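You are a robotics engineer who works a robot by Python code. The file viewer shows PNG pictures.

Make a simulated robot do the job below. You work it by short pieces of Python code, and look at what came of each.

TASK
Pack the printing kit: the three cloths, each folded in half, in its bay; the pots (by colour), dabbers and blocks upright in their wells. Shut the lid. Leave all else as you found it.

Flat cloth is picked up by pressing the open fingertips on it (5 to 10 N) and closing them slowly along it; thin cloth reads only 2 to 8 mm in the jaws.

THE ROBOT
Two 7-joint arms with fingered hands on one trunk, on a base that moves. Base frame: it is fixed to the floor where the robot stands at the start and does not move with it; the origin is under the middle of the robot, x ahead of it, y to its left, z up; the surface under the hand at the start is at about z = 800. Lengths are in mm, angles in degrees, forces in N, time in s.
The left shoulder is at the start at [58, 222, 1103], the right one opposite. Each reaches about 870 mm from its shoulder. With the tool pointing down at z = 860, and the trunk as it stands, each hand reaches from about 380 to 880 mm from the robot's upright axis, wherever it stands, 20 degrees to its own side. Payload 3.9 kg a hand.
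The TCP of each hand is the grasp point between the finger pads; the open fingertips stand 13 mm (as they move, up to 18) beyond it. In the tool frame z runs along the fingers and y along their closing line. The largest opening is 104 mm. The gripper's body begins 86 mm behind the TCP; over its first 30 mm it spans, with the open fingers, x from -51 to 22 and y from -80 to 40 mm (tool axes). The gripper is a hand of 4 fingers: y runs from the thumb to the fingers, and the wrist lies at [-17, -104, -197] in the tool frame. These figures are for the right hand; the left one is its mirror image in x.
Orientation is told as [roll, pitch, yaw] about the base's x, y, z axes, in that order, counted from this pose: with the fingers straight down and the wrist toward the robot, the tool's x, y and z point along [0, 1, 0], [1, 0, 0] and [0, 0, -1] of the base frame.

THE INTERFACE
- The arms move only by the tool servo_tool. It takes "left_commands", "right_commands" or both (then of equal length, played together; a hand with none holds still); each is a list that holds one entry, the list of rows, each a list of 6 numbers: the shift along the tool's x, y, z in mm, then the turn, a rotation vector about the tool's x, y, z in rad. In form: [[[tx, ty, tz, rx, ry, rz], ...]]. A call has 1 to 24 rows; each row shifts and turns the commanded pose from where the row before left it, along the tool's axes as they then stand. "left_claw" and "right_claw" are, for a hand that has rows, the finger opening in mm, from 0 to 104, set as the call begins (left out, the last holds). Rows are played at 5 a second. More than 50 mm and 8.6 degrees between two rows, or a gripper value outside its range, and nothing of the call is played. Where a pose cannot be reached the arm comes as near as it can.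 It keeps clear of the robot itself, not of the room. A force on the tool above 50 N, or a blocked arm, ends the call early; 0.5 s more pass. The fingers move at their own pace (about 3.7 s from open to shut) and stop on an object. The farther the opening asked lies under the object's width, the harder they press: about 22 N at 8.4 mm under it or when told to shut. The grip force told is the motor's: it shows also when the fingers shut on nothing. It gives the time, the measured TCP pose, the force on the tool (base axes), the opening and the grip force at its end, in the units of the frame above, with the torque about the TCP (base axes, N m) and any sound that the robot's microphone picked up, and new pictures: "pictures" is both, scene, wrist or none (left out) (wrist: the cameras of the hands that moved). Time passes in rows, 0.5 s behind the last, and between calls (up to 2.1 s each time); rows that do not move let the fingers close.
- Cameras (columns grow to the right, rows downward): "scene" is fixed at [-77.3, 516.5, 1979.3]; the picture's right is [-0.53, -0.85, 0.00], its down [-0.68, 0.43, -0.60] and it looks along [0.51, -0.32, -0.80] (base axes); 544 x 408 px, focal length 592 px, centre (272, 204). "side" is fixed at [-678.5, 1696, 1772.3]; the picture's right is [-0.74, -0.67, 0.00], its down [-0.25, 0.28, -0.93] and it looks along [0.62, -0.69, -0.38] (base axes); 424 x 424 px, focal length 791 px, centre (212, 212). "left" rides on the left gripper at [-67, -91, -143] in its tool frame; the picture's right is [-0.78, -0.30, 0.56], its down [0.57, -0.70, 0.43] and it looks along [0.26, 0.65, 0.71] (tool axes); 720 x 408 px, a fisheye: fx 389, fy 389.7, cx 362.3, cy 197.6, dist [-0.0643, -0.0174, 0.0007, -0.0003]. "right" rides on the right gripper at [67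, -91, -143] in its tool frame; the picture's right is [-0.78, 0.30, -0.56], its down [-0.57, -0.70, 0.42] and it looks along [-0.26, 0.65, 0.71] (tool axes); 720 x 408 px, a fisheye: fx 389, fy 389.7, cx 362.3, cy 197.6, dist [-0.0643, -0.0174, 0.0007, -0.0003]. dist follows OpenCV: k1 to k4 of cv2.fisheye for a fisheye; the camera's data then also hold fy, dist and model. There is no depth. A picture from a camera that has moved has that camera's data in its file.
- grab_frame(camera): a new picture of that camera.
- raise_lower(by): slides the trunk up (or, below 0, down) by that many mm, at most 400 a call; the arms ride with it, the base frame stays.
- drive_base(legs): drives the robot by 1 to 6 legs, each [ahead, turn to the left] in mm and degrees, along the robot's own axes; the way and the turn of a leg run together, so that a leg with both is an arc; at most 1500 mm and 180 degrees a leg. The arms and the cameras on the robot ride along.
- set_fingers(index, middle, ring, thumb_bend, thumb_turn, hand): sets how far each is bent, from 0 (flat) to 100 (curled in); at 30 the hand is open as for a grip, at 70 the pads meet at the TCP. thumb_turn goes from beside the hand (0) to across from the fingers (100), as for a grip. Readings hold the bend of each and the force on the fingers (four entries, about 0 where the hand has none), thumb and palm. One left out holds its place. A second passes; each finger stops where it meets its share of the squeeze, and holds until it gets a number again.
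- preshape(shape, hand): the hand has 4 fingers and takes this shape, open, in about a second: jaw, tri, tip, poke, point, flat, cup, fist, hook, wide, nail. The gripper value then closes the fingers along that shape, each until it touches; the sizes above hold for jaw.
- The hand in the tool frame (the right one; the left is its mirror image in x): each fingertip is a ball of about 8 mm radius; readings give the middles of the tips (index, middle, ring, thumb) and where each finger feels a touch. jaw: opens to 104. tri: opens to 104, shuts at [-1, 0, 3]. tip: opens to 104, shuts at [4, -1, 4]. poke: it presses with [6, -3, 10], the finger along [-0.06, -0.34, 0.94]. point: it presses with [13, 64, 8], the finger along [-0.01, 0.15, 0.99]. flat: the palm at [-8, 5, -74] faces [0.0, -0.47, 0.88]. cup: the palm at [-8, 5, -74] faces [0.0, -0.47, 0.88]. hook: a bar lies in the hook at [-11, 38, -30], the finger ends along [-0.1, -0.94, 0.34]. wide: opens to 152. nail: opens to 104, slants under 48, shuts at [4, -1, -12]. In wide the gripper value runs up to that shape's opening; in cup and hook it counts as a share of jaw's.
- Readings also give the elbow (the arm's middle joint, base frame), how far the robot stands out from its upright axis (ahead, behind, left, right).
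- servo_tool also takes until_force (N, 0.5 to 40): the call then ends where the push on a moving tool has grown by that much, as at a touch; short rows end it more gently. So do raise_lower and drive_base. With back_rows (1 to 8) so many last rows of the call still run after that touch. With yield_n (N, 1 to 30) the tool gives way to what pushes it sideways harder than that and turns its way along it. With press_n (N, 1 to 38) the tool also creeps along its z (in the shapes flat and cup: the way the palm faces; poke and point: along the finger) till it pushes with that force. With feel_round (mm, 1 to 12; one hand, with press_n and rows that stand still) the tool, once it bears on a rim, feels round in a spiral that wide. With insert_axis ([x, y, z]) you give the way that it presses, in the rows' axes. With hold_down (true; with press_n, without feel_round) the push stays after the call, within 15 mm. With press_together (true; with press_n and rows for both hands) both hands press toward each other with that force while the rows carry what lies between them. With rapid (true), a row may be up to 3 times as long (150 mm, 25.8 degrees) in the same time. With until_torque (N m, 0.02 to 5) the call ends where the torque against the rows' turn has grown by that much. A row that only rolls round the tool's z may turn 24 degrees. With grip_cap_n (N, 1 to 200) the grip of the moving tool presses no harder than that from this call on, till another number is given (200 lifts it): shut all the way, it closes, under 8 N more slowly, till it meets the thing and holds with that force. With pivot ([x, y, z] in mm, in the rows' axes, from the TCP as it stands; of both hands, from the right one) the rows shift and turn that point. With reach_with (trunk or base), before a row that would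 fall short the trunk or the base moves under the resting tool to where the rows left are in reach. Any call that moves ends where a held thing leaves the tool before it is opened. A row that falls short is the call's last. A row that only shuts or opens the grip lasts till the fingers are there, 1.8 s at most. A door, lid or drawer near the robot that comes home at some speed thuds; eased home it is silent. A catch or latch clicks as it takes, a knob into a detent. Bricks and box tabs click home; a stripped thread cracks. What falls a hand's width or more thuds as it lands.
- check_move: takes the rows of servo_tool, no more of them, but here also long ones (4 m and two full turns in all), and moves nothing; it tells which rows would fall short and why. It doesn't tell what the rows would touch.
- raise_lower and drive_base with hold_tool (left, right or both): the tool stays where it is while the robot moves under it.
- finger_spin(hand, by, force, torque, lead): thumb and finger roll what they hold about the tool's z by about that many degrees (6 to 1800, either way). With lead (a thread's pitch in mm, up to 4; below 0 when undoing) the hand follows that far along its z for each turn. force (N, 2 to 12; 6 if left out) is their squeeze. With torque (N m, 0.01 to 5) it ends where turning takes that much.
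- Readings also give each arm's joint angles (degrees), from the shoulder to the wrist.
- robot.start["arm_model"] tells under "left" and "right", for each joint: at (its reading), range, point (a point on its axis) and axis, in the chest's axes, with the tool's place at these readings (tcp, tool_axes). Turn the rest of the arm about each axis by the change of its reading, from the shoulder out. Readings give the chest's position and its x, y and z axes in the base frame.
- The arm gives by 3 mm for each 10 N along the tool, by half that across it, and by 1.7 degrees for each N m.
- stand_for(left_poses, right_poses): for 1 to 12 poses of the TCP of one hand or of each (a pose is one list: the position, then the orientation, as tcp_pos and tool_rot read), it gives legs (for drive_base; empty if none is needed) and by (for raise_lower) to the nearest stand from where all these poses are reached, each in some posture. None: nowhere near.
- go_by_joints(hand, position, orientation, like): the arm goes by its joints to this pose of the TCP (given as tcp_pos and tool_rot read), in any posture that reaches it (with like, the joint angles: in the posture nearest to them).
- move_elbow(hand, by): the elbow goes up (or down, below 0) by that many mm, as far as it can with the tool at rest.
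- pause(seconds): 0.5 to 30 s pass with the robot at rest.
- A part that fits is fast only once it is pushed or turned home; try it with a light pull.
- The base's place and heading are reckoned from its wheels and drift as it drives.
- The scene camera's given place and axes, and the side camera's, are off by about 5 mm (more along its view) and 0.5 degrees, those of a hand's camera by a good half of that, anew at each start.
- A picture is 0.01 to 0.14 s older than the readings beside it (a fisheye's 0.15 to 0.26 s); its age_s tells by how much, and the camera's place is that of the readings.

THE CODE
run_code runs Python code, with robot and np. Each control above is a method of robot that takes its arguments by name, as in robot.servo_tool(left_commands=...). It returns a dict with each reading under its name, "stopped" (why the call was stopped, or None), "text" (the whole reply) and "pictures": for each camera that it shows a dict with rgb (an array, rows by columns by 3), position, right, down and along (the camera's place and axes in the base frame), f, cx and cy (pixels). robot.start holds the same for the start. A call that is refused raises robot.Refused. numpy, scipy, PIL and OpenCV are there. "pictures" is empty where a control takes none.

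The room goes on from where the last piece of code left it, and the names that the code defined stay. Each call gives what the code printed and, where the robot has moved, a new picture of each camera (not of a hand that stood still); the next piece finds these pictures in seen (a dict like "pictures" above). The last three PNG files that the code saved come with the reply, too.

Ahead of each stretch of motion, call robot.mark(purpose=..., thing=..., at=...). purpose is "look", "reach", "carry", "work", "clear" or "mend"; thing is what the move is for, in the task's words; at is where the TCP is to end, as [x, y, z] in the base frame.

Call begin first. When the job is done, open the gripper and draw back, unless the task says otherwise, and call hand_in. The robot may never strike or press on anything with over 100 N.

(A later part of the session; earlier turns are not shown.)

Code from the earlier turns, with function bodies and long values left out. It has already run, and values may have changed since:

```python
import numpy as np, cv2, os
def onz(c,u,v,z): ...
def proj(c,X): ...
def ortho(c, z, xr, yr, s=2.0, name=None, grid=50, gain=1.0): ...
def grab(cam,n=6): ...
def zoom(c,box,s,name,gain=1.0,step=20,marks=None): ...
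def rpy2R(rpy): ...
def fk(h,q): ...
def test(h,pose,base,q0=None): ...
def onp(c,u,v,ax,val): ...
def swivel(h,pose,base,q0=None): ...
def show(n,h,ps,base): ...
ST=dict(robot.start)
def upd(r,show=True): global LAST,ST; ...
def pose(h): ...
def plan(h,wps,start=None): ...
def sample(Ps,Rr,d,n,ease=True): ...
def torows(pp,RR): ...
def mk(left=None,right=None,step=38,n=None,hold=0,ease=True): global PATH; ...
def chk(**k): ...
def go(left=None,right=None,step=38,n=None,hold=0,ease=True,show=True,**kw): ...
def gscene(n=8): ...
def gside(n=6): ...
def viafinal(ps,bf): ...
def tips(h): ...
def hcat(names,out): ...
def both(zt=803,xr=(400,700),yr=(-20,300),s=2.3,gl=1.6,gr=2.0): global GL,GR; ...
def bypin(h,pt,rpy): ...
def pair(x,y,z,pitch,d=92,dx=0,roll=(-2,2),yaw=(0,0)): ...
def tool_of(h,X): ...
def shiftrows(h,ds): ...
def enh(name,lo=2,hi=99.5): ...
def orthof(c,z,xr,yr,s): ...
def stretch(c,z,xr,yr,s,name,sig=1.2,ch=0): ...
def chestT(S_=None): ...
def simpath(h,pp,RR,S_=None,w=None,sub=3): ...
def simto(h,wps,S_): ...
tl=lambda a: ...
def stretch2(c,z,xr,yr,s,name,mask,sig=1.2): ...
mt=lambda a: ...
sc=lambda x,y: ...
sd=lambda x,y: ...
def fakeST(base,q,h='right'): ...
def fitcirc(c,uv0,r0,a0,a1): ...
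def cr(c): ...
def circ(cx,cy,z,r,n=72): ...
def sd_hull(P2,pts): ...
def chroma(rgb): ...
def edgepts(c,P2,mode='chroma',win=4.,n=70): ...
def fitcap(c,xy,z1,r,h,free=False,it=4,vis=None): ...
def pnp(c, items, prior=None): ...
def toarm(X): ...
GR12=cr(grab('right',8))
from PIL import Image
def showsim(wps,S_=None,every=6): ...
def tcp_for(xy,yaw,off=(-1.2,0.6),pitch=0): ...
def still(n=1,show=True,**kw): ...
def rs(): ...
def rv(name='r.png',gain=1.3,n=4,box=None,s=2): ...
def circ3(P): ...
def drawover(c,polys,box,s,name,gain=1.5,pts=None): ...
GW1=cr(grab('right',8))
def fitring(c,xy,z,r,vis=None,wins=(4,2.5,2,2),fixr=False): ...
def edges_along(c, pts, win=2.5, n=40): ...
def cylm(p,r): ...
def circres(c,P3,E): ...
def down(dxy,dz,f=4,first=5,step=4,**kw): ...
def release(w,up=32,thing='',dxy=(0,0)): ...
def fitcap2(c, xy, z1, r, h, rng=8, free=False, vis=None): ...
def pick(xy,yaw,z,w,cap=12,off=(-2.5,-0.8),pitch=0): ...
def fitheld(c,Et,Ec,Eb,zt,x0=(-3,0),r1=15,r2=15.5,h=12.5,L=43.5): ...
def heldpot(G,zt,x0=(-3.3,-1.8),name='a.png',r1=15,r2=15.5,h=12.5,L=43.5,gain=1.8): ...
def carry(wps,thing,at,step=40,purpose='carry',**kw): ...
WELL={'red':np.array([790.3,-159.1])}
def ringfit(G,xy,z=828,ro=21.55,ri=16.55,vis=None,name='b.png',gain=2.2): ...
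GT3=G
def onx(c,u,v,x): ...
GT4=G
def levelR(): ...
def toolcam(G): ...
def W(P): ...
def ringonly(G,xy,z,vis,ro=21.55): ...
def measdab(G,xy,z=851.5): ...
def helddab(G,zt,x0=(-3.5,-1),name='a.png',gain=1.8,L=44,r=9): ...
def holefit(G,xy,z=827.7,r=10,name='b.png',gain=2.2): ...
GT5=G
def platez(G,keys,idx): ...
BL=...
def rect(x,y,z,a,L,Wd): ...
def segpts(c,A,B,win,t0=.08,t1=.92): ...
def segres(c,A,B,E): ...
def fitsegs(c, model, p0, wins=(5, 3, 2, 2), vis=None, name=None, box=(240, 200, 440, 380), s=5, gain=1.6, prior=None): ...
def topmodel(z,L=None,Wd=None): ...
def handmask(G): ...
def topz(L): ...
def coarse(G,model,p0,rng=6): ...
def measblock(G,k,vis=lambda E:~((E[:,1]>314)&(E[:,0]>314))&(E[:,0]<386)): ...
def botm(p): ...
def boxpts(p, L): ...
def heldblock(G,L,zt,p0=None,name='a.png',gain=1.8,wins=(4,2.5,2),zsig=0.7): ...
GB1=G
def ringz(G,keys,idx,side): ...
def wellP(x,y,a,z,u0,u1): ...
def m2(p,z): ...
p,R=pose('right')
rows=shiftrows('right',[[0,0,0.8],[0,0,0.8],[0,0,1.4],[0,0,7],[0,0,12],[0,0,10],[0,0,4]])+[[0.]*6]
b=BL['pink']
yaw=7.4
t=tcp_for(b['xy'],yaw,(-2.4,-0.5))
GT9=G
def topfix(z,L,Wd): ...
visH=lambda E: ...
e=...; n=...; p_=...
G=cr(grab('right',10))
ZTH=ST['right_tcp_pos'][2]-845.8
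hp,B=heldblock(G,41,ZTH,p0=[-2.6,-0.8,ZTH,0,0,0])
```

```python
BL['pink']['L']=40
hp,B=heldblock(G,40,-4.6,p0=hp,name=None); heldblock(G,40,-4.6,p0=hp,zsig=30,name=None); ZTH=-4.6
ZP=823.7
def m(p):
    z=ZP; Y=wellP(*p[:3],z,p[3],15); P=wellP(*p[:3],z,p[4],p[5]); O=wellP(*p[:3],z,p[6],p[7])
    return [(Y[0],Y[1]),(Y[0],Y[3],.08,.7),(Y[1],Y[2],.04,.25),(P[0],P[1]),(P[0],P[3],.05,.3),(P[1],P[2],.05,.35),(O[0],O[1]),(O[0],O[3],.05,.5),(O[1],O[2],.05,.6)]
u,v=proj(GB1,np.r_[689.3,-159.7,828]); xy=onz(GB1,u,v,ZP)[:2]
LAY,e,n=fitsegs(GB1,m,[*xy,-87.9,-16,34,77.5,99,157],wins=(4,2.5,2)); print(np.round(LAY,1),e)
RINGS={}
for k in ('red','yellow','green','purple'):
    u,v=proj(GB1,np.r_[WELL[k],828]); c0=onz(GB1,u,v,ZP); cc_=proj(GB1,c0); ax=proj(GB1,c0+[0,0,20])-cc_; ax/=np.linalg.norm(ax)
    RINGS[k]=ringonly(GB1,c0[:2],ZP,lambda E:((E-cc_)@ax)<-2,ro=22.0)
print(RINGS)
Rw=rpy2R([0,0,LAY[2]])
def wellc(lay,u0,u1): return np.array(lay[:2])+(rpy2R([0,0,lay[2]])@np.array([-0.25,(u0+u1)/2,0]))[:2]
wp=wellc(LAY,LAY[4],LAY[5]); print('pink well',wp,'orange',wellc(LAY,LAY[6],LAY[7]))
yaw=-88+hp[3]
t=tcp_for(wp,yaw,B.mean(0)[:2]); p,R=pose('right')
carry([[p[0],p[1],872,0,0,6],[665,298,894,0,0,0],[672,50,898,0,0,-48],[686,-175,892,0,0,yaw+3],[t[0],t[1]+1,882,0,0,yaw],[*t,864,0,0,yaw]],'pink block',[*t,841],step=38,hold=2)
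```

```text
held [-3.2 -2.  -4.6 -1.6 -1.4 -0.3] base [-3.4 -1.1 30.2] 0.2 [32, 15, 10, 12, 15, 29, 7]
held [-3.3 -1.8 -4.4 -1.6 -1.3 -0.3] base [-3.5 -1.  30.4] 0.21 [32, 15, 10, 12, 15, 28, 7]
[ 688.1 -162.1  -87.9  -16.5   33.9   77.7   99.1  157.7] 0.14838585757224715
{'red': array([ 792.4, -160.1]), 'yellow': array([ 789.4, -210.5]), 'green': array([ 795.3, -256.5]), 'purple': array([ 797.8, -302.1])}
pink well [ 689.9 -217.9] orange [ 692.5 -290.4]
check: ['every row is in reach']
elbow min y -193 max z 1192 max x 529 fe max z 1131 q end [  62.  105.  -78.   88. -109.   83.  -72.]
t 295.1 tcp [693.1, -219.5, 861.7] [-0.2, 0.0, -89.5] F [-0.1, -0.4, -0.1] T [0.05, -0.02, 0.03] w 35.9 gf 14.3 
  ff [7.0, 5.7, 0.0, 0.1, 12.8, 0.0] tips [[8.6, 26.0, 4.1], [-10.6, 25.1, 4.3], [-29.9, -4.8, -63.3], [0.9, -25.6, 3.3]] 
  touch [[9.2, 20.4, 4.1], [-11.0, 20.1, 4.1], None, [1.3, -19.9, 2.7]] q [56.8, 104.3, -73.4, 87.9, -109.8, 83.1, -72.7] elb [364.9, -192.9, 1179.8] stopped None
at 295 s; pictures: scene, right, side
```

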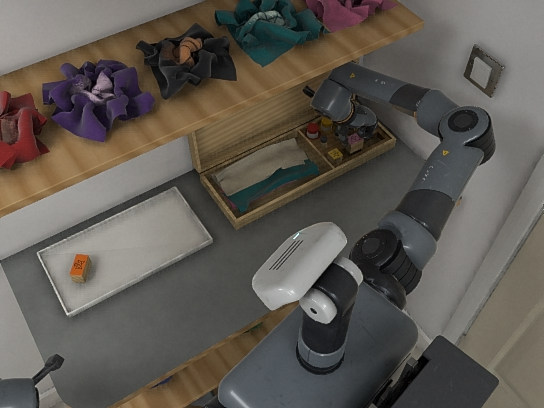

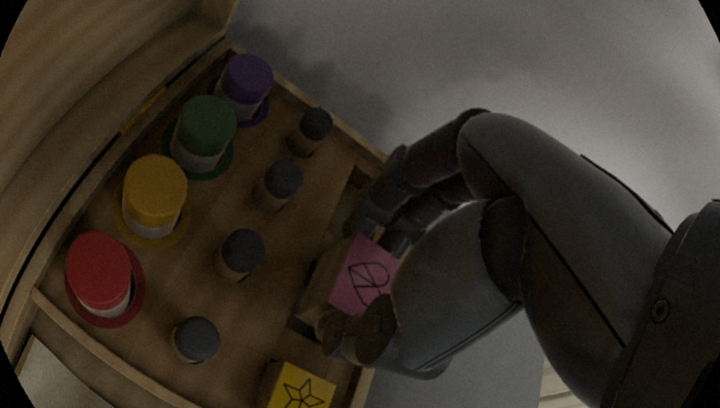

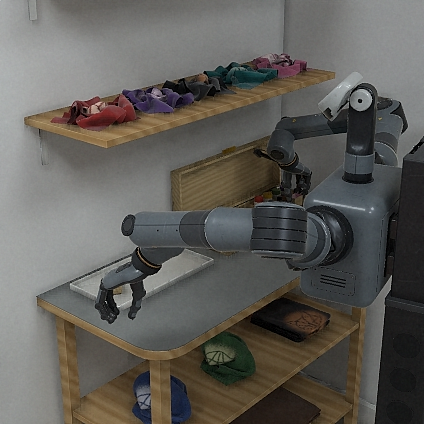

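```python
G=cr(grab('right',25)); GB8=G; STB8=dict(ST)
hp,B=heldblock(G,40,-4.6,p0=hp,wins=(2.5,2),gain=2.8)
def mp(p):
    z=p[3]; P=wellP(*p[:3],z,LAY[4],LAY[5]); O=wellP(*p[:3],z,LAY[6],LAY[7])
    return [(P[0],P[1],.04,.95),(P[0],P[3],.05,.55),(O[0],O[1],.45,.95),(O[1],O[2],.05,.4)]
p_,e,n=fitsegs(G,mp,[*LAY[:3],823],wins=(4,2.5,2),name='b.png',box=(270,140,420,360),s=4.5,gain=2.8); print(np.round(p_,1),round(e,2),n)
print('well',wellc(p_,LAY[4],LAY[5]),'base',W([B.mean(0)]),'block yaw',ST['right_tool_rot'][2]-hp[3])
for z in (821.5,823.7):
    p2,e,n=fitsegs(G,lambda p:mp(np.r_[p,z])[:2],p_[:3],wins=(3,2)); print(z,wellc(p2,LAY[4],LAY[5]),p2[2].round(1))
    R2={}
    for k in ('red','yellow','green','purple'):
        c0=np.r_[RINGS[k],z]; cc_=proj(G,c0); ax=proj(G,c0+[0,0,20])-cc_; ax/=np.linalg.norm(ax)
        R2[k]=ringonly(G,c0[:2],z,lambda E:((E-cc_)@ax)<-2,ro=22.0)
    print({k:np.round(v,1) for k,v in R2.items()})
ortho(G,823,(660,720),(-250,-185),14,'c.png',grid=5,gain=3.5)
```

```text
held [-2.8 -1.4 -4.6  0.1 -1.  -0.4] base [-3.1 -0.8 30.2] 0.18 [32, 16, 10, 12, 15, 28, 7]
[ 687.8 -160.7  -88.3  823. ] 0.16 [33, 13, 17, 7]
well [ 689.2 -216.5] base [[ 690.  -218.7  831.5]] block yaw -89.5760483587045
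821.5 [ 688.8 -217.1] -87.9
{'red': array([ 791.7, -158.8]), 'yellow': array([ 790.4, -210.9]), 'green': array([ 795.3, -253.7]), 'purple': array([ 797.1, -301.8])}
823.7 [ 689.4 -216.3] -88.0
{'red': array([ 791.6, -158.6]), 'yellow': array([ 789.5, -209.9]), 'green': array([ 798.5, -256.3]), 'purple': array([ 796.8, -300.3])}
at 295 s; pictures: a.png, b.png, c.png
```

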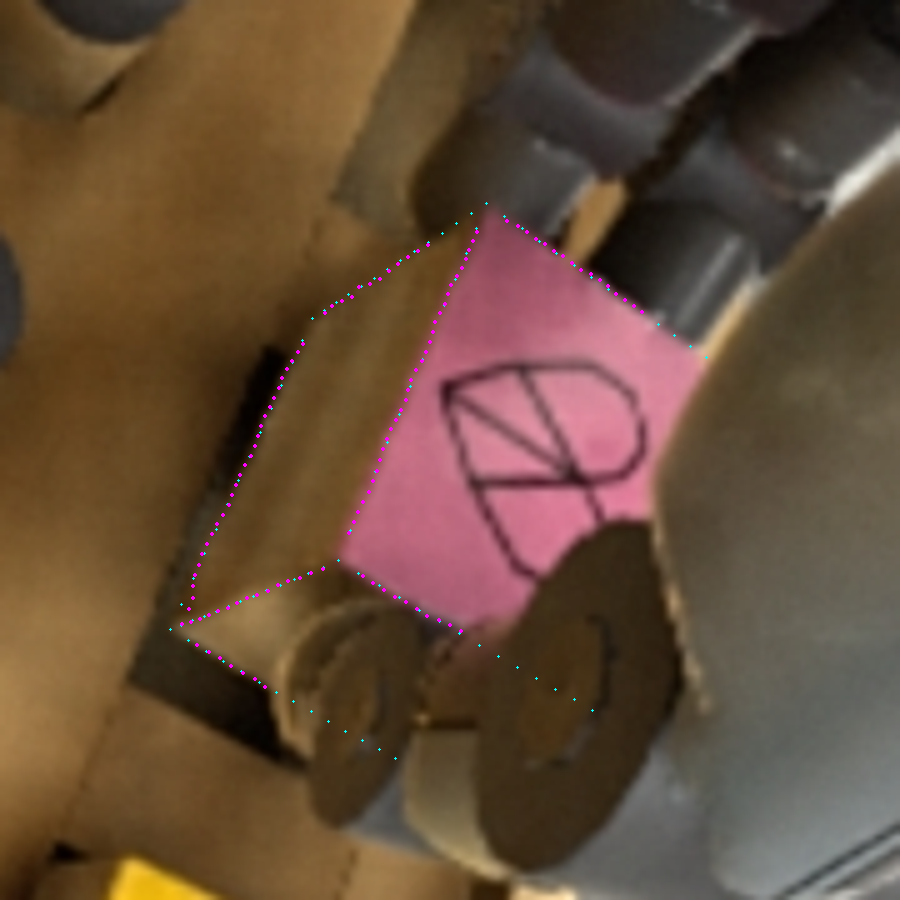

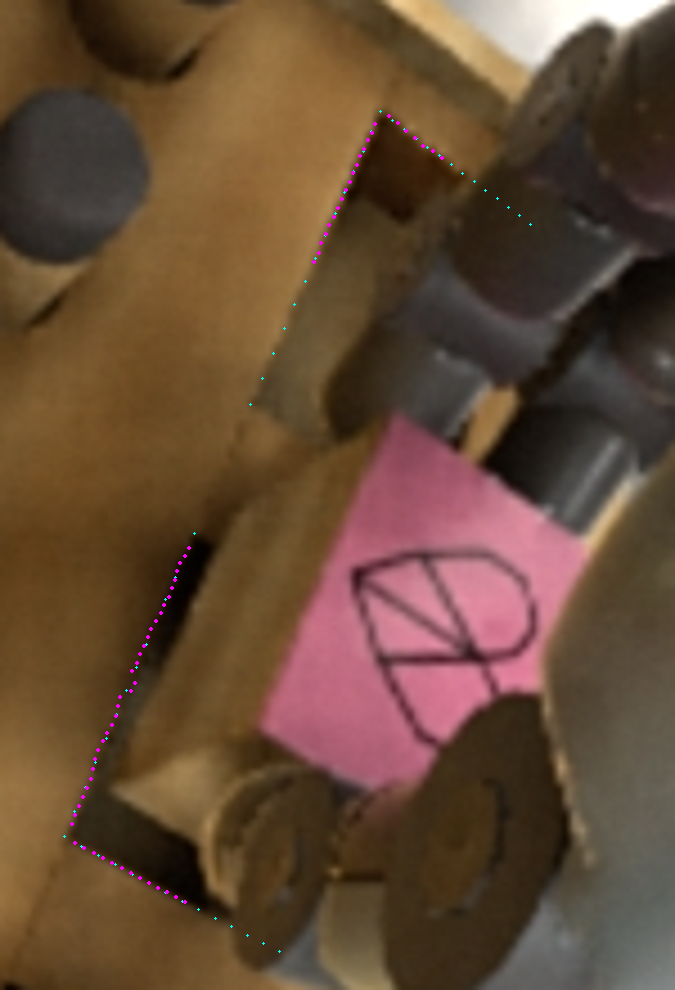

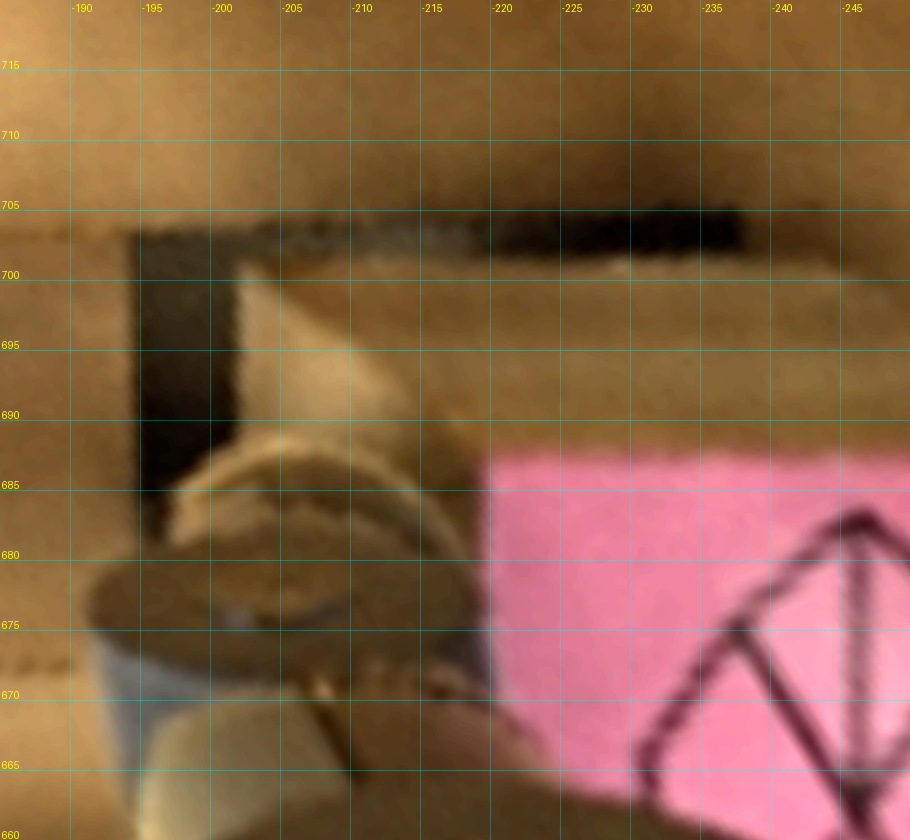

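```python
rows=shiftrows('right',[[-0.7,1.6,-1],[-0.3,0.7,-1.5]])+[[0.]*6]*2
rows[0][5]=-np.radians(1.6)
upd(robot.servo_tool(right_commands=[rows]),False); rs()
def checkblock(L,zt,u0,u1,z,mpf,name='c.png',yr=(-250,-185)):
    global G,hp,B,p_
    G=cr(grab('right',25))
    hp,B=heldblock(G,L,zt,p0=hp,wins=(2.5,2),gain=2.8,name=None)
    p_,e,n=fitsegs(G,lambda p:mpf(np.r_[p,z]),p_[:3],wins=(3,2,1.5)); print(np.round(p_,1),round(e,2),n)
    Rl=rpy2R([0,0,p_[2]]); Bw=W(B); Bl=(Bw-np.r_[p_[:2],z])@Rl
    print('gaps: back %.1f %.1f  left %.1f right %.1f  height %.1f  yaw err %.1f'%(15.05-Bl[0,0],15.05-Bl[1,0],Bl[0,1]-u0,u1-Bl[1,1],-Bl[:,2].mean(),ST['right_tool_rot'][2]-hp[3]-p_[2]))
    ortho(G,z,(660,720),yr,12,name,grid=5,gain=3.5)
checkblock(40,-4.6,LAY[4],LAY[5],823.0,mp)
```

```text
t 296.0 tcp [692.6, -217.2, 859.8] [-0.2, 0.0, -88.0] F [-0.1, -0.4, -0.2] T [0.04, -0.02, 0.02] w 35.9 gf 13.9 
  ff [6.9, 5.9, 0.0, 0.0, 12.8, 0.0] tips [[8.6, 26.0, 4.1], [-10.6, 25.1, 4.3], [-29.9, -4.8, -63.3], [0.9, -25.6, 3.3]] 
  touch [[9.3, 19.5, 4.6], [-11.4, 20.0, 4.4], None, [1.3, -19.4, 3.3]] q [56.5, 104.7, -73.5, 88.8, -110.1, 82.1, -73.3] elb [363.1, -193.0, 1180.9] stopped None
held [-2.6 -1.4 -4.6  0.5 -1.2 -0.3] base [-2.7 -0.7 30.2] 0.19 [32, 16, 10, 12, 15, 28, 7]
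[ 687.7 -161.   -88.2] 0.07 [33, 13, 17, 7]
gaps: back 0.5 0.7  left 1.8 right 2.0  height 6.6  yaw err -0.3
at 296 s; pictures: scene, side, c.png
```

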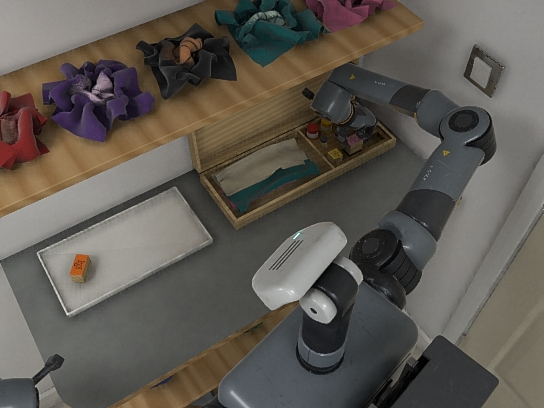

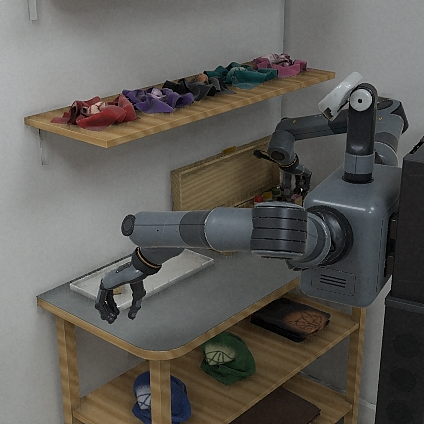

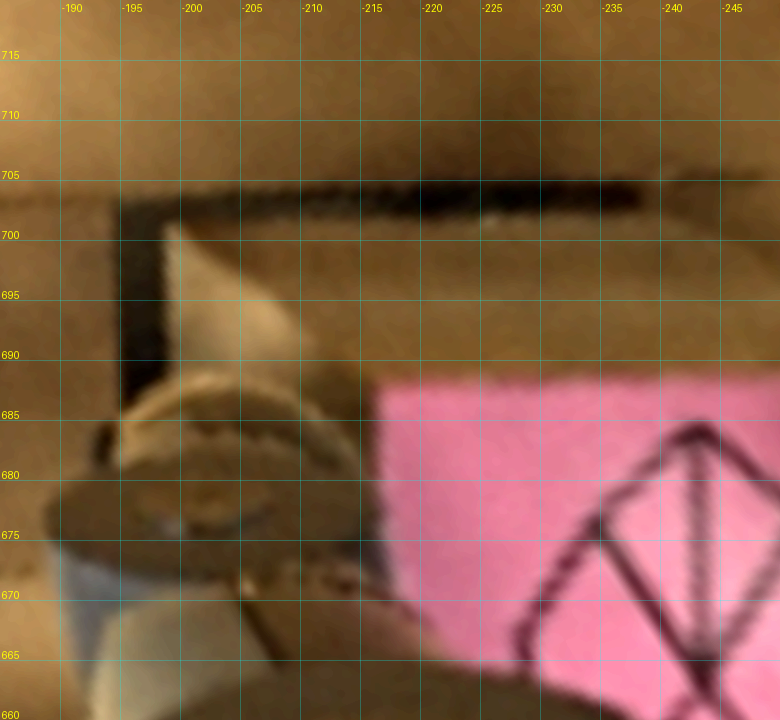

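```python
down((-1.0,0),23,f=4.5,first=2,step=3); rs()
```

```text
t 298.5 tcp [691.1, -216.9, 839.5] [-0.2, 0.0, -88.0] F [0.1, -0.5, 1.3] T [0.06, -0.02, 0.01] w 35.9 gf 13.7 
  ff [6.9, 6.3, 0.1, 0.0, 12.9, 0.1] tips [[8.6, 26.0, 4.1], [-10.7, 25.9, 4.1], [-29.9, -4.8, -63.3], [0.9, -25.7, 2.7]] 
  touch [[9.3, 20.9, 4.4], [-11.2, 20.3, 4.3], None, [-0.1, -21.0, 2.5]] q [54.9, 103.3, -74.2, 88.4, -110.7, 80.2, -71.6] elb [368.2, -193.1, 1175.0] stopped stopped in row 8 (right hand): the force on the tool changed by as much as was asked; the commanded pose now lies on the row's line, as far along as the tool got
  >> stopped in row 8 (right hand): the force on the tool changed by as much as was asked; the commanded pose now lies on the row's line, as far along as the tool got
at 298 s; pictures: scene, right, side
```

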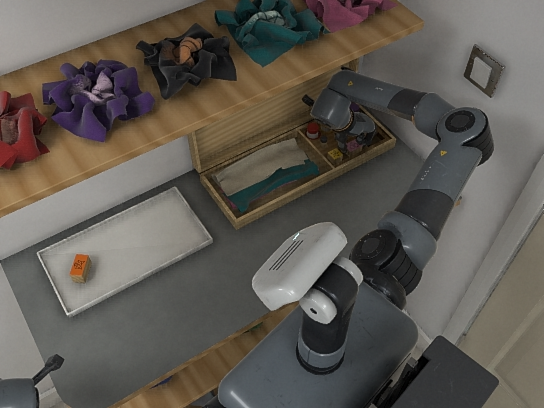

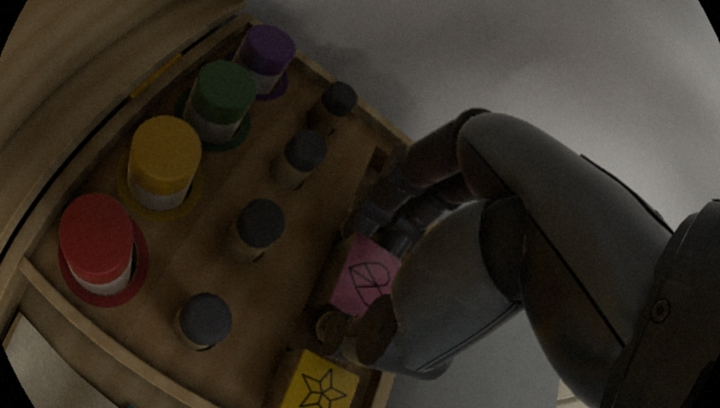

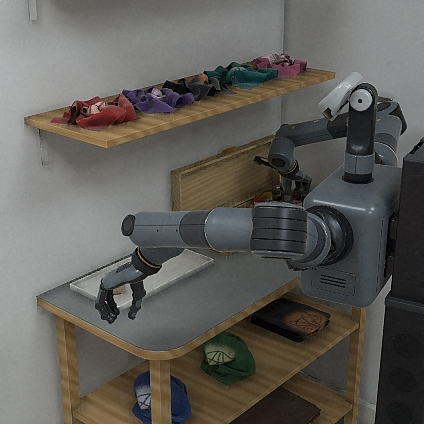

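```python
release(44,36,'pink block'); print(ST['right_tcp_pos'],ST['right_wrist_force'],ST['right_finger forces'])
b=BL['orange']; b['xy']=(711.3,516.5); yaw=-36.2; t=tcp_for(b['xy'],yaw,(-2.4,-0.5))
carry([[690,-165,892,0,0,-84],[697,150,896,0,0,-60],[709,468,884,0,0,yaw-3],[*t,869,0,0,yaw]],'orange block',[*t,840],purpose='reach',right_claw=68,step=42,hold=2)
G=cr(grab('right',10)); GT10=G
visH=lambda E:~((E[:,1]>326)&(E[:,0]>298))&(E[:,0]<386)
pb=measblock(G,'orange',visH)
for z in (843,845,847):
    p2,e,n=fitsegs(G,topmodel(z),coarse(G,topfix(z,54,28),[*b['xy'],yaw])[:3].tolist()+[54,28],wins=(3,2,2),vis=visH); print(z,np.round(p2,1),round(e,2),n)
```

```text
[691.2, -217.2, 874.7] [-0.1, -0.2, -0.2] [0.0, 0.1, 0.0, 0.0, 0.0, 0.1]
check: ['every row is in reach']
elbow min y -194 max z 1188 max x 548 fe max z 1125 q end [  93.   -1.  -69.   31. -131.   95.  -82.]
t 304.7 tcp [712.3, 518.1, 871.3] [-0.1, 0.2, -36.2] F [-0.1, -0.5, -0.2] T [0.06, -0.03, 0.05] w 65.8 gf 0.0 
  ff [0.0, 0.0, 0.0, 0.0, 0.0, 0.0] tips [[11.1, 42.4, 3.4], [-10.7, 42.5, 4.1], [-29.9, -7.2, -54.1], [0.0, -43.5, 2.6]] 
  touch None q [96.7, -0.4, -81.4, 29.7, -117.2, 92.2, -80.5] elb [482.2, 256.2, 1124.0] stopped None
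orange [711.7 514.3 -36.3 840.9] 0.04 [38, 19, 28, 2]
843 [711.2 515.7 -36.4  53.8  27.6] 0.03 [38, 19, 29, 2]
845 [710.8 517.  -36.4  53.2  27.3] 0.04 [38, 19, 29, 2]
847 [710.4 518.3 -36.4  52.6  27. ] 0.04 [38, 19, 29, 2]
at 305 s; pictures: scene, right, side, a.png
```

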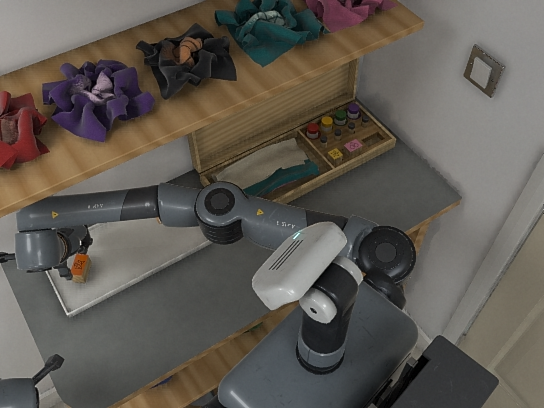

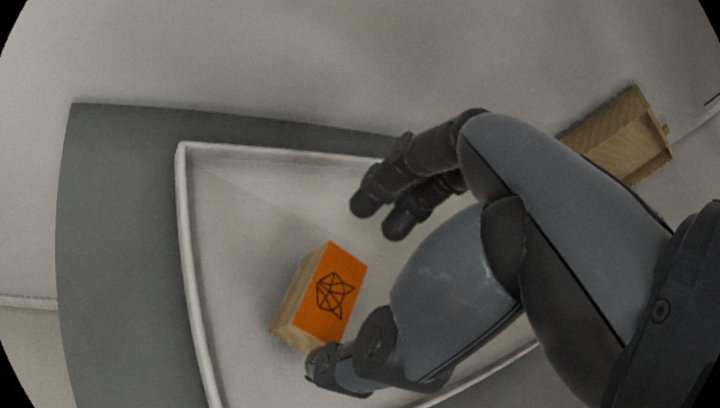

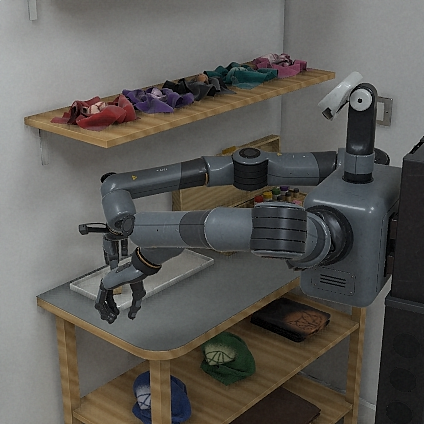

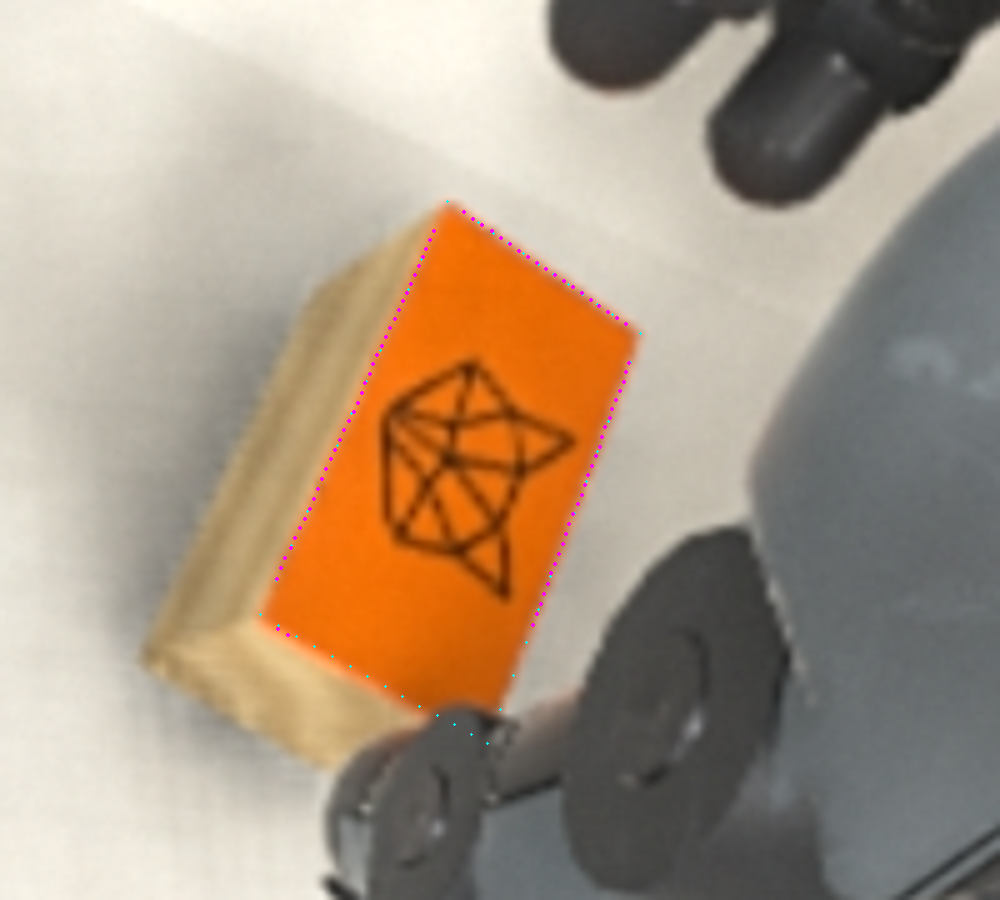

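```python
ok=pick((711.2,515.7),-36.4,839.3,40,cap=16,off=(-2.6,-0.8))
G=cr(grab('right',10))
ZTH=ST['right_tcp_pos'][2]-843.3
hp,B=heldblock(G,54,ZTH,p0=[-2.6,-0.8,ZTH,0,0,0])
hf,Bf=heldblock(G,54,ZTH,p0=hp,zsig=30,name=None)
```

```text
at [714.2, 517.5, 839.2] [-0.2, -0.7, 0.2] [0.1, 0.0, 0.1, 0.0, 0.0, 0.1]
t 307.3 tcp [714.2, 517.3, 839.3] [0.0, -0.3, -36.2] F [0.5, -0.6, 0.6] T [0.07, -0.01, 0.04] w 47.5 gf 16.4 
  ff [8.3, 6.8, 0.0, 0.0, 14.6, 0.1] tips [[10.4, 31.7, 3.8], [-10.8, 33.3, 4.2], [-30.4, -6.9, -59.8], [0.2, -31.8, 3.3]] 
  touch [[10.5, 27.1, 3.5], [-11.3, 26.3, 4.8], None, [0.1, -26.5, 3.2]] q [94.1, -3.0, -82.9, 26.7, -118.5, 89.4, -79.8] elb [477.1, 261.9, 1106.9] stopped None
held [-3.5 -1.8 -3.9 -0.4 -1.1 -0.8] base [-4.  -1.1 30.9] 0.18 [43, 15, 11, 12, 14, 38, 7]
held [-3.7 -1.5 -3.5 -0.5 -1.3 -0.7] base [-4.1 -0.8 31.3] 0.18 [43, 15, 11, 12, 14, 38, 7]
at 307 s; pictures: scene, right, side, a.png
```

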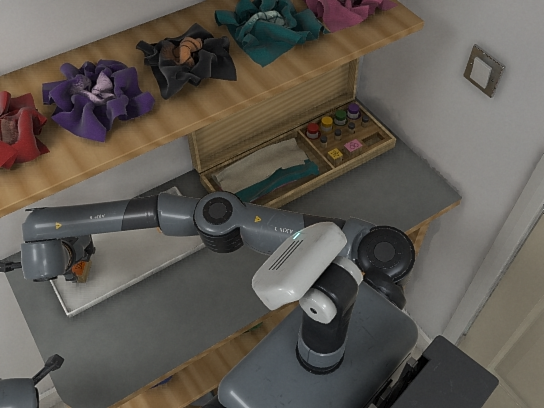

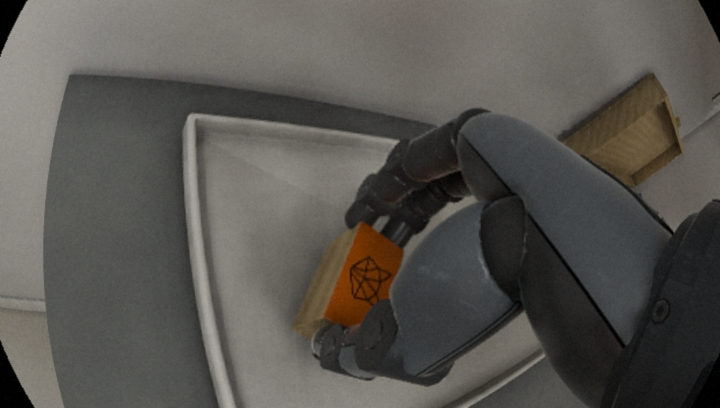

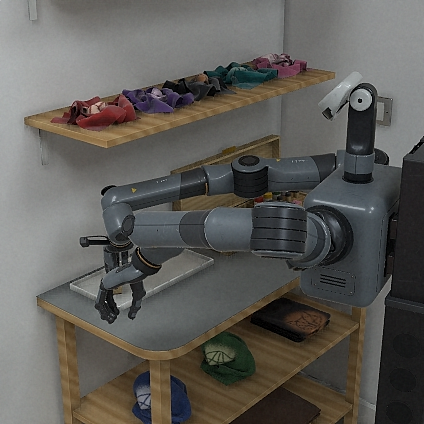

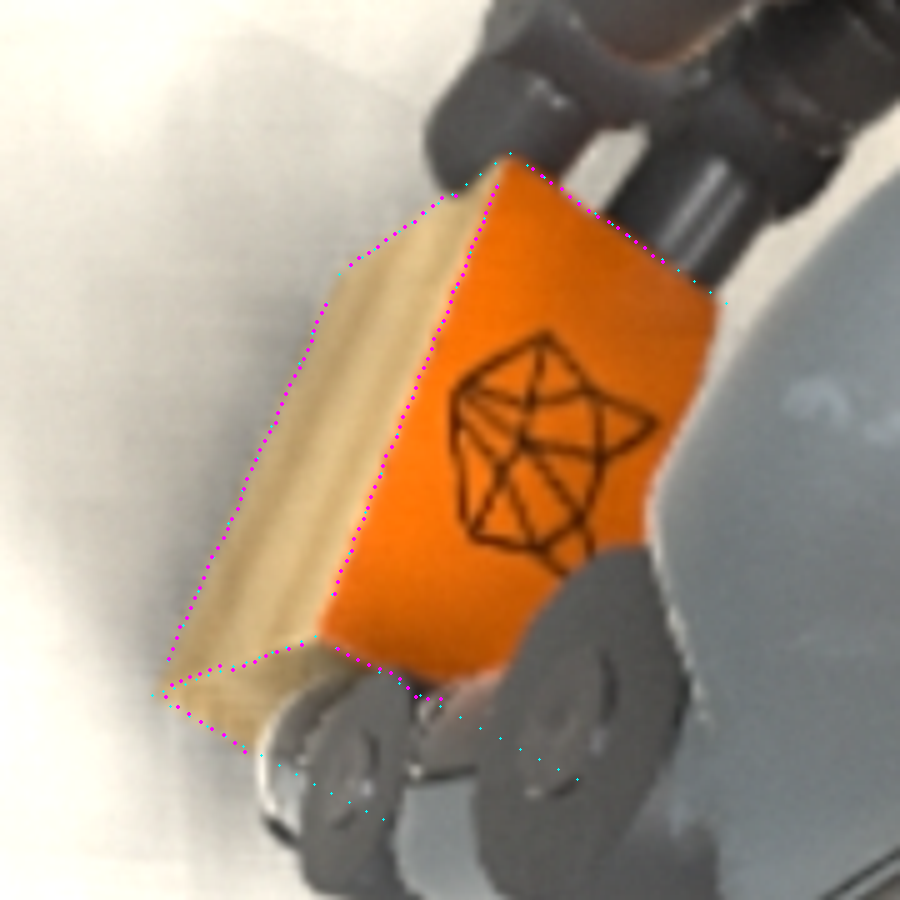

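```python
ZTH=-3.9
yaw=-88.1+0.2
t=tcp_for((691.3,-288.3),yaw,B.mean(0)[:2]); p,R=pose('right'); print(t)
carry([[p[0],p[1],872,0,0,-36.2],[708,480,895,0,0,-38],[692,120,898,0,0,-63],[692,-245,893,0,0,yaw+2],[t[0],t[1]+1,882,0,0,yaw],[*t,864,0,0,yaw]],'orange block',[*t,840],step=43,hold=1)
```

```text
[ 695.3 -289.3]
check: ['every row is in reach']
elbow min y -195 max z 1198 max x 545 fe max z 1128 q end [  73.  107.  -95.   79. -107.   73.  -83.]
t 312.0 tcp [691.6, -289.4, 858.8] [-0.1, 0.5, -88.2] F [-0.3, -0.4, 0.1] T [0.07, -0.07, 0.05] w 47.4 gf 15.8 
  ff [8.6, 6.6, 0.0, 0.0, 15.3, 0.0] tips [[10.4, 31.7, 3.8], [-10.8, 31.3, 3.8], [-29.7, -4.9, -64.6], [0.2, -33.7, 2.8]] 
  touch [[10.4, 26.9, 3.9], [-11.5, 27.2, 4.4], None, [0.3, -26.6, 2.9]] q [65.9, 106.9, -88.3, 79.5, -106.4, 73.3, -82.5] elb [355.1, -195.1, 1186.9] stopped None
at 312 s; pictures: scene, right, side
```

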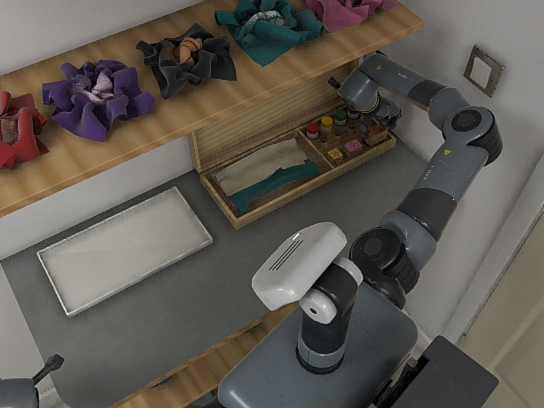

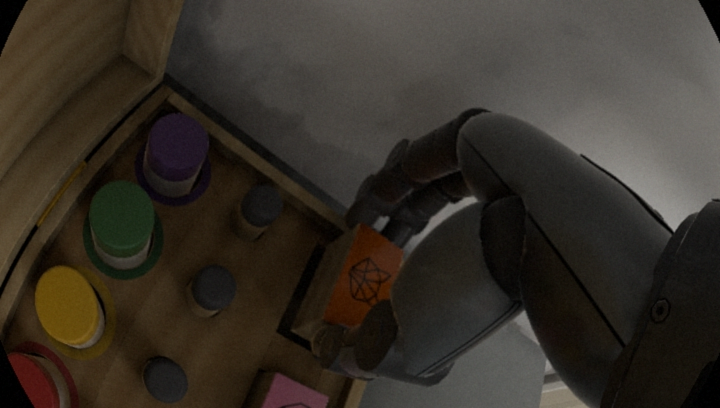

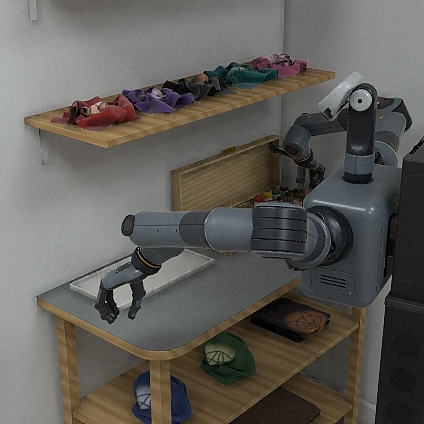

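```python
G=cr(grab('right',25))
def mo(p):
    z=p[3]; O=wellP(*p[:3],z,LAY[6],LAY[7])
    return [(O[0],O[1],.04,.96),(O[0],O[3],.05,.55),(O[1],O[2],.03,.17)]
p_,e,n=fitsegs(G,mo,[687.6,-160,-88.1,822.5],wins=(4,2.5,2),name='b.png',box=(260,210,420,380),s=5,gain=3); print(np.round(p_,1),round(e,2),n)
checkblock(54,ZTH,LAY[6],LAY[7],822.5,mo,yr=(-330,-245))
```

```text
[ 687.3 -158.6  -88.1  823.1] 0.05 [45, 14, 5]
held [-3.3 -1.4 -4.1 -0.3  0.3 -0.9] base [-3.8 -1.6 30.7] 0.22 [43, 15, 11, 13, 14, 38, 7]
[ 687.1 -158.8  -88.1] 0.06 [45, 14, 5]
gaps: back 4.8 4.6  left 2.9 right 1.7  height 5.6  yaw err 0.2
at 312 s; pictures: b.png, c.png
```

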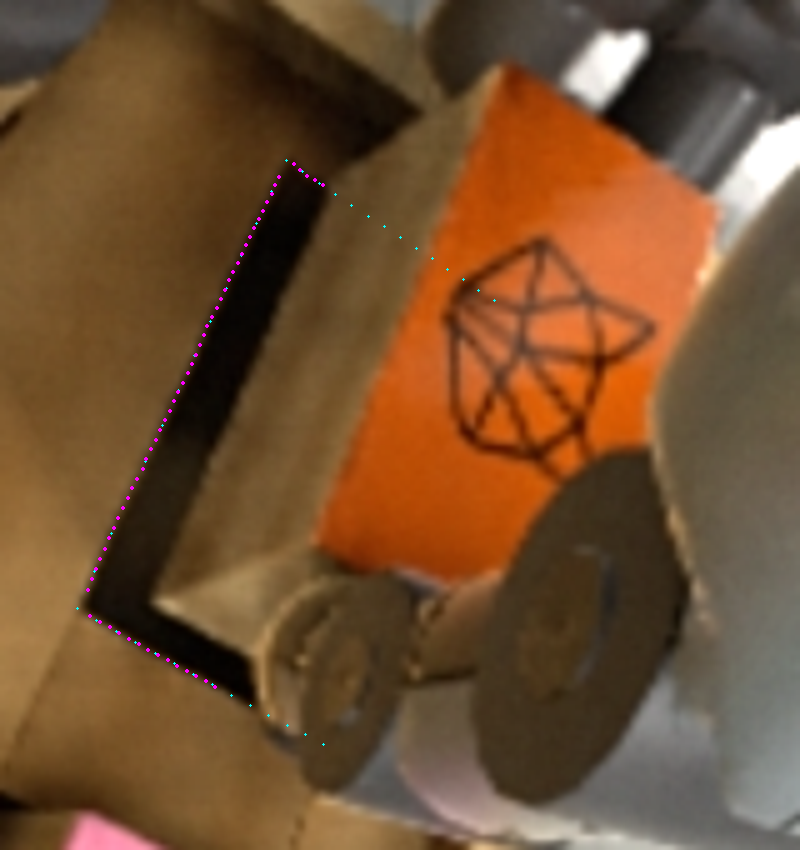

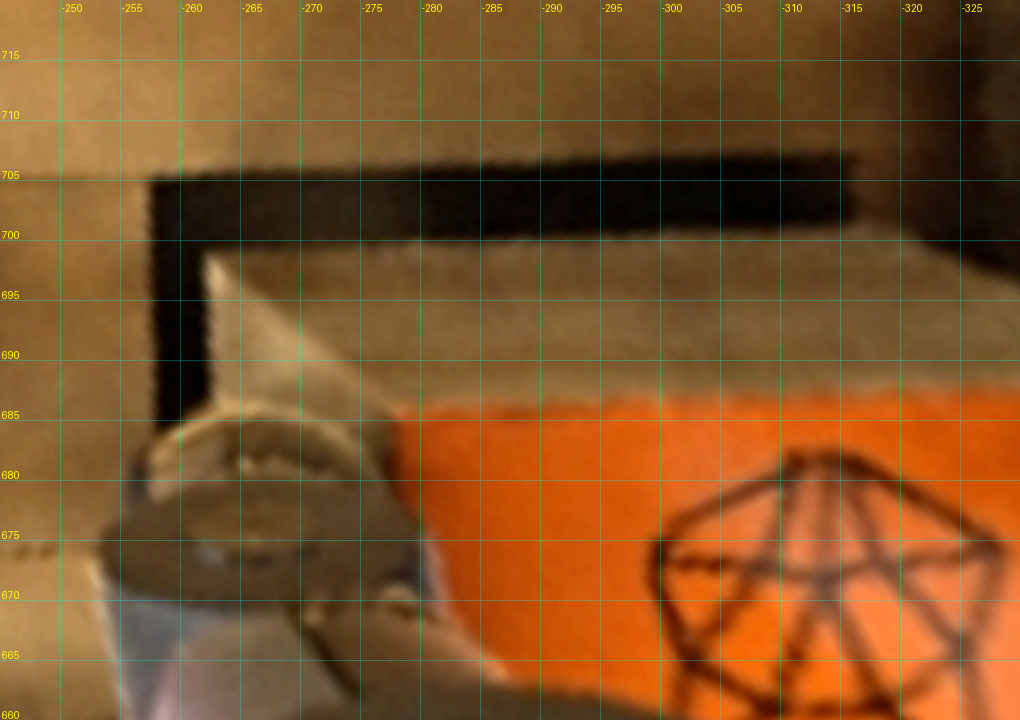

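```python
rows=shiftrows('right',[[2.0,0.5,0],[1.2,0.3,0]])+[[0.]*6]*2
upd(robot.servo_tool(right_commands=[rows]),False); print(ST['right_tcp_pos'],ST['right_tool_rot'],ST['right_wrist_force'])
checkblock(54,ZTH,LAY[6],LAY[7],822.8,lambda p:mo(p)[:2],yr=(-330,-245))
Rl=rpy2R([0,0,p_[2]]); Bl=(W(B)-np.r_[p_[:2],822.8])@Rl
gb=15.05-Bl[:2,0].mean(); gl=Bl[0,1]-LAY[6]; gr=LAY[7]-Bl[1,1]
if abs(gb-1.5)<1.3 and abs(gl-gr)<2.5:
    down((gb-1.5,(gl-gr)/2),23,f=4.5,first=1.5,step=3); rs()
```

```text
[694.6, -288.4, 858.5] [-0.1, 0.5, -88.2] [0.0, -0.5, -0.3]
held [-3.6 -1.4 -4.1 -0.4  0.3 -0.7] base [-4.  -1.6 30.7] 0.23 [43, 15, 11, 13, 15, 38, 7]
[ 687.1 -159.1  -88. ] 0.04 [45, 13]
gaps: back 2.0 1.8  left 1.8 right 2.8  height 5.0  yaw err 0.2
t 315.2 tcp [695.7, -288.4, 841.0] [0.0, 0.3, -88.2] F [-0.9, 2.0, 1.5] T [0.02, -0.01, -0.02] w 47.2 gf 16.3 
  ff [7.9, 11.1, 0.1, 0.0, 16.1, 0.0] tips [[10.4, 31.7, 3.8], [-10.8, 31.3, 3.8], [-29.1, -3.9, -63.3], [-1.3, -33.3, 3.4]] 
  touch [[10.9, 26.0, 4.7], [-10.3, 31.1, 4.1], None, [-1.2, -27.3, 3.2]] q [64.3, 104.7, -88.8, 78.0, -106.7, 71.5, -81.0] elb [364.1, -192.9, 1179.7] stopped stopped in row 9 (right hand): the force on the tool changed by as much as was asked; the commanded pose now lies on the row's line, as far along as the tool got
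  >> stopped in row 9 (right hand): the force on the tool changed by as much as was asked; the commanded pose now lies on the row's line, as far along as the tool got
at 315 s; pictures: scene, right, side, c.png
```

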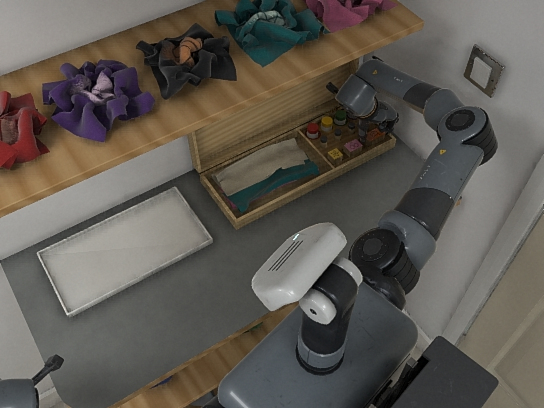

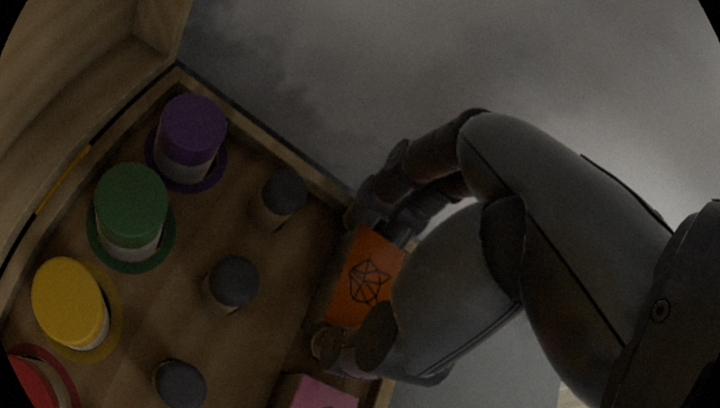

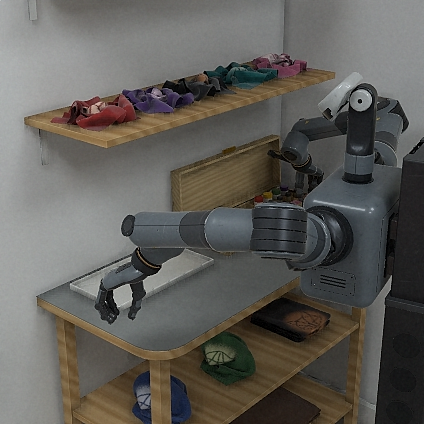

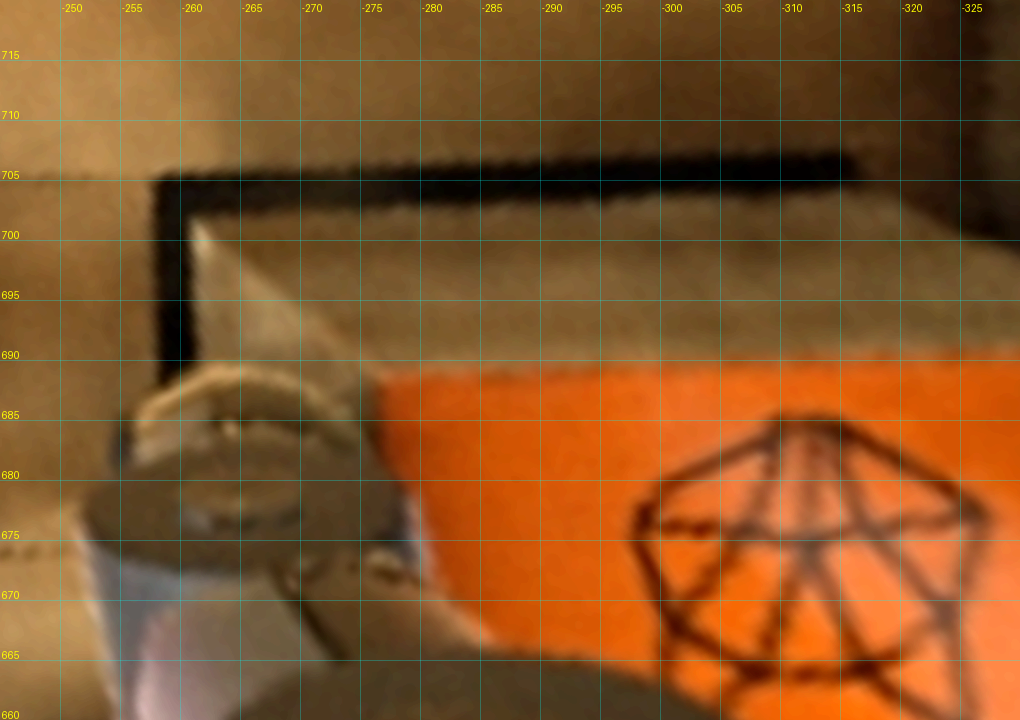

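```python
p,R=pose('right')
robot.mark(purpose='clear',thing='orange block',at=[float(p[0]),float(p[1]),float(p[2]+40)])
rows=shiftrows('right',[[0,0.5,1.8],[0,0.3,1.4],[0,0,1.8],[0,0,7],[0,0,13],[0,0,11],[0,0,4]])+[[0.]*6]
upd(robot.servo_tool(right_commands=[rows],right_claw=58),False); rs()
G=rv(gain=2.2,n=12,s=1.5); GB9=G
S=gscene(12); SD=gside(16)
tab=np.array([848,-86,1020.])
ims=[]
for g_ in (GW1,GT3,GT5,GR12,GT10,GT4,SD,S):
    u,v=proj(g_,tab); print(np.round([u,v]),round(np.linalg.norm(np.array(g_['position'])-tab)))
    if not(0<u<g_['rgb'].shape[1] and 0<v<g_['rgb'].shape[0]): continue
    a=cv2.getRectSubPix(np.asarray(g_['rgb'],np.float32),(50,50),(float(u),float(v)))
    ims.append(cv2.resize(np.clip(a*1.7,0,255).astype(np.uint8),None,fx=7,fy=7,interpolation=cv2.INTER_CUBIC))
while len(ims)%4: ims.append(ims[0]*0)
Image.fromarray(np.vstack([np.hstack(ims[i:i+4]) for i in range(0,len(ims),4)])).save('a.png')
zoom(S,(180,40,410,240),5,'b.png',gain=1.5,step=0)
```

```text
t 316.9 tcp [695.2, -288.4, 880.7] [0.0, 0.4, -88.2] F [-0.3, -0.4, 0.0] T [0.05, -0.04, 0.04] w 57.9 gf 0.1 
  ff [0.1, 0.1, 0.0, 0.1, 0.0, 0.0] tips [[9.5, 35.8, 3.9], [-11.3, 37.0, 4.2], [-30.0, -6.9, -55.1], [-0.8, -37.4, 3.4]] 
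  touch None q [66.5, 107.8, -85.8, 79.6, -106.6, 75.9, -84.2] elb [351.0, -195.1, 1190.0] stopped None
[ 302. -131.] 111
[629.  69.] 624
[646.  98.] 611
[605.  44.] 492
[666. 131.] 731
[643. 144.] 575
[229. 150.] 2465
[275.  76.] 1460
at 317 s; pictures: scene, right, side, r.png, a.png, b.png
```

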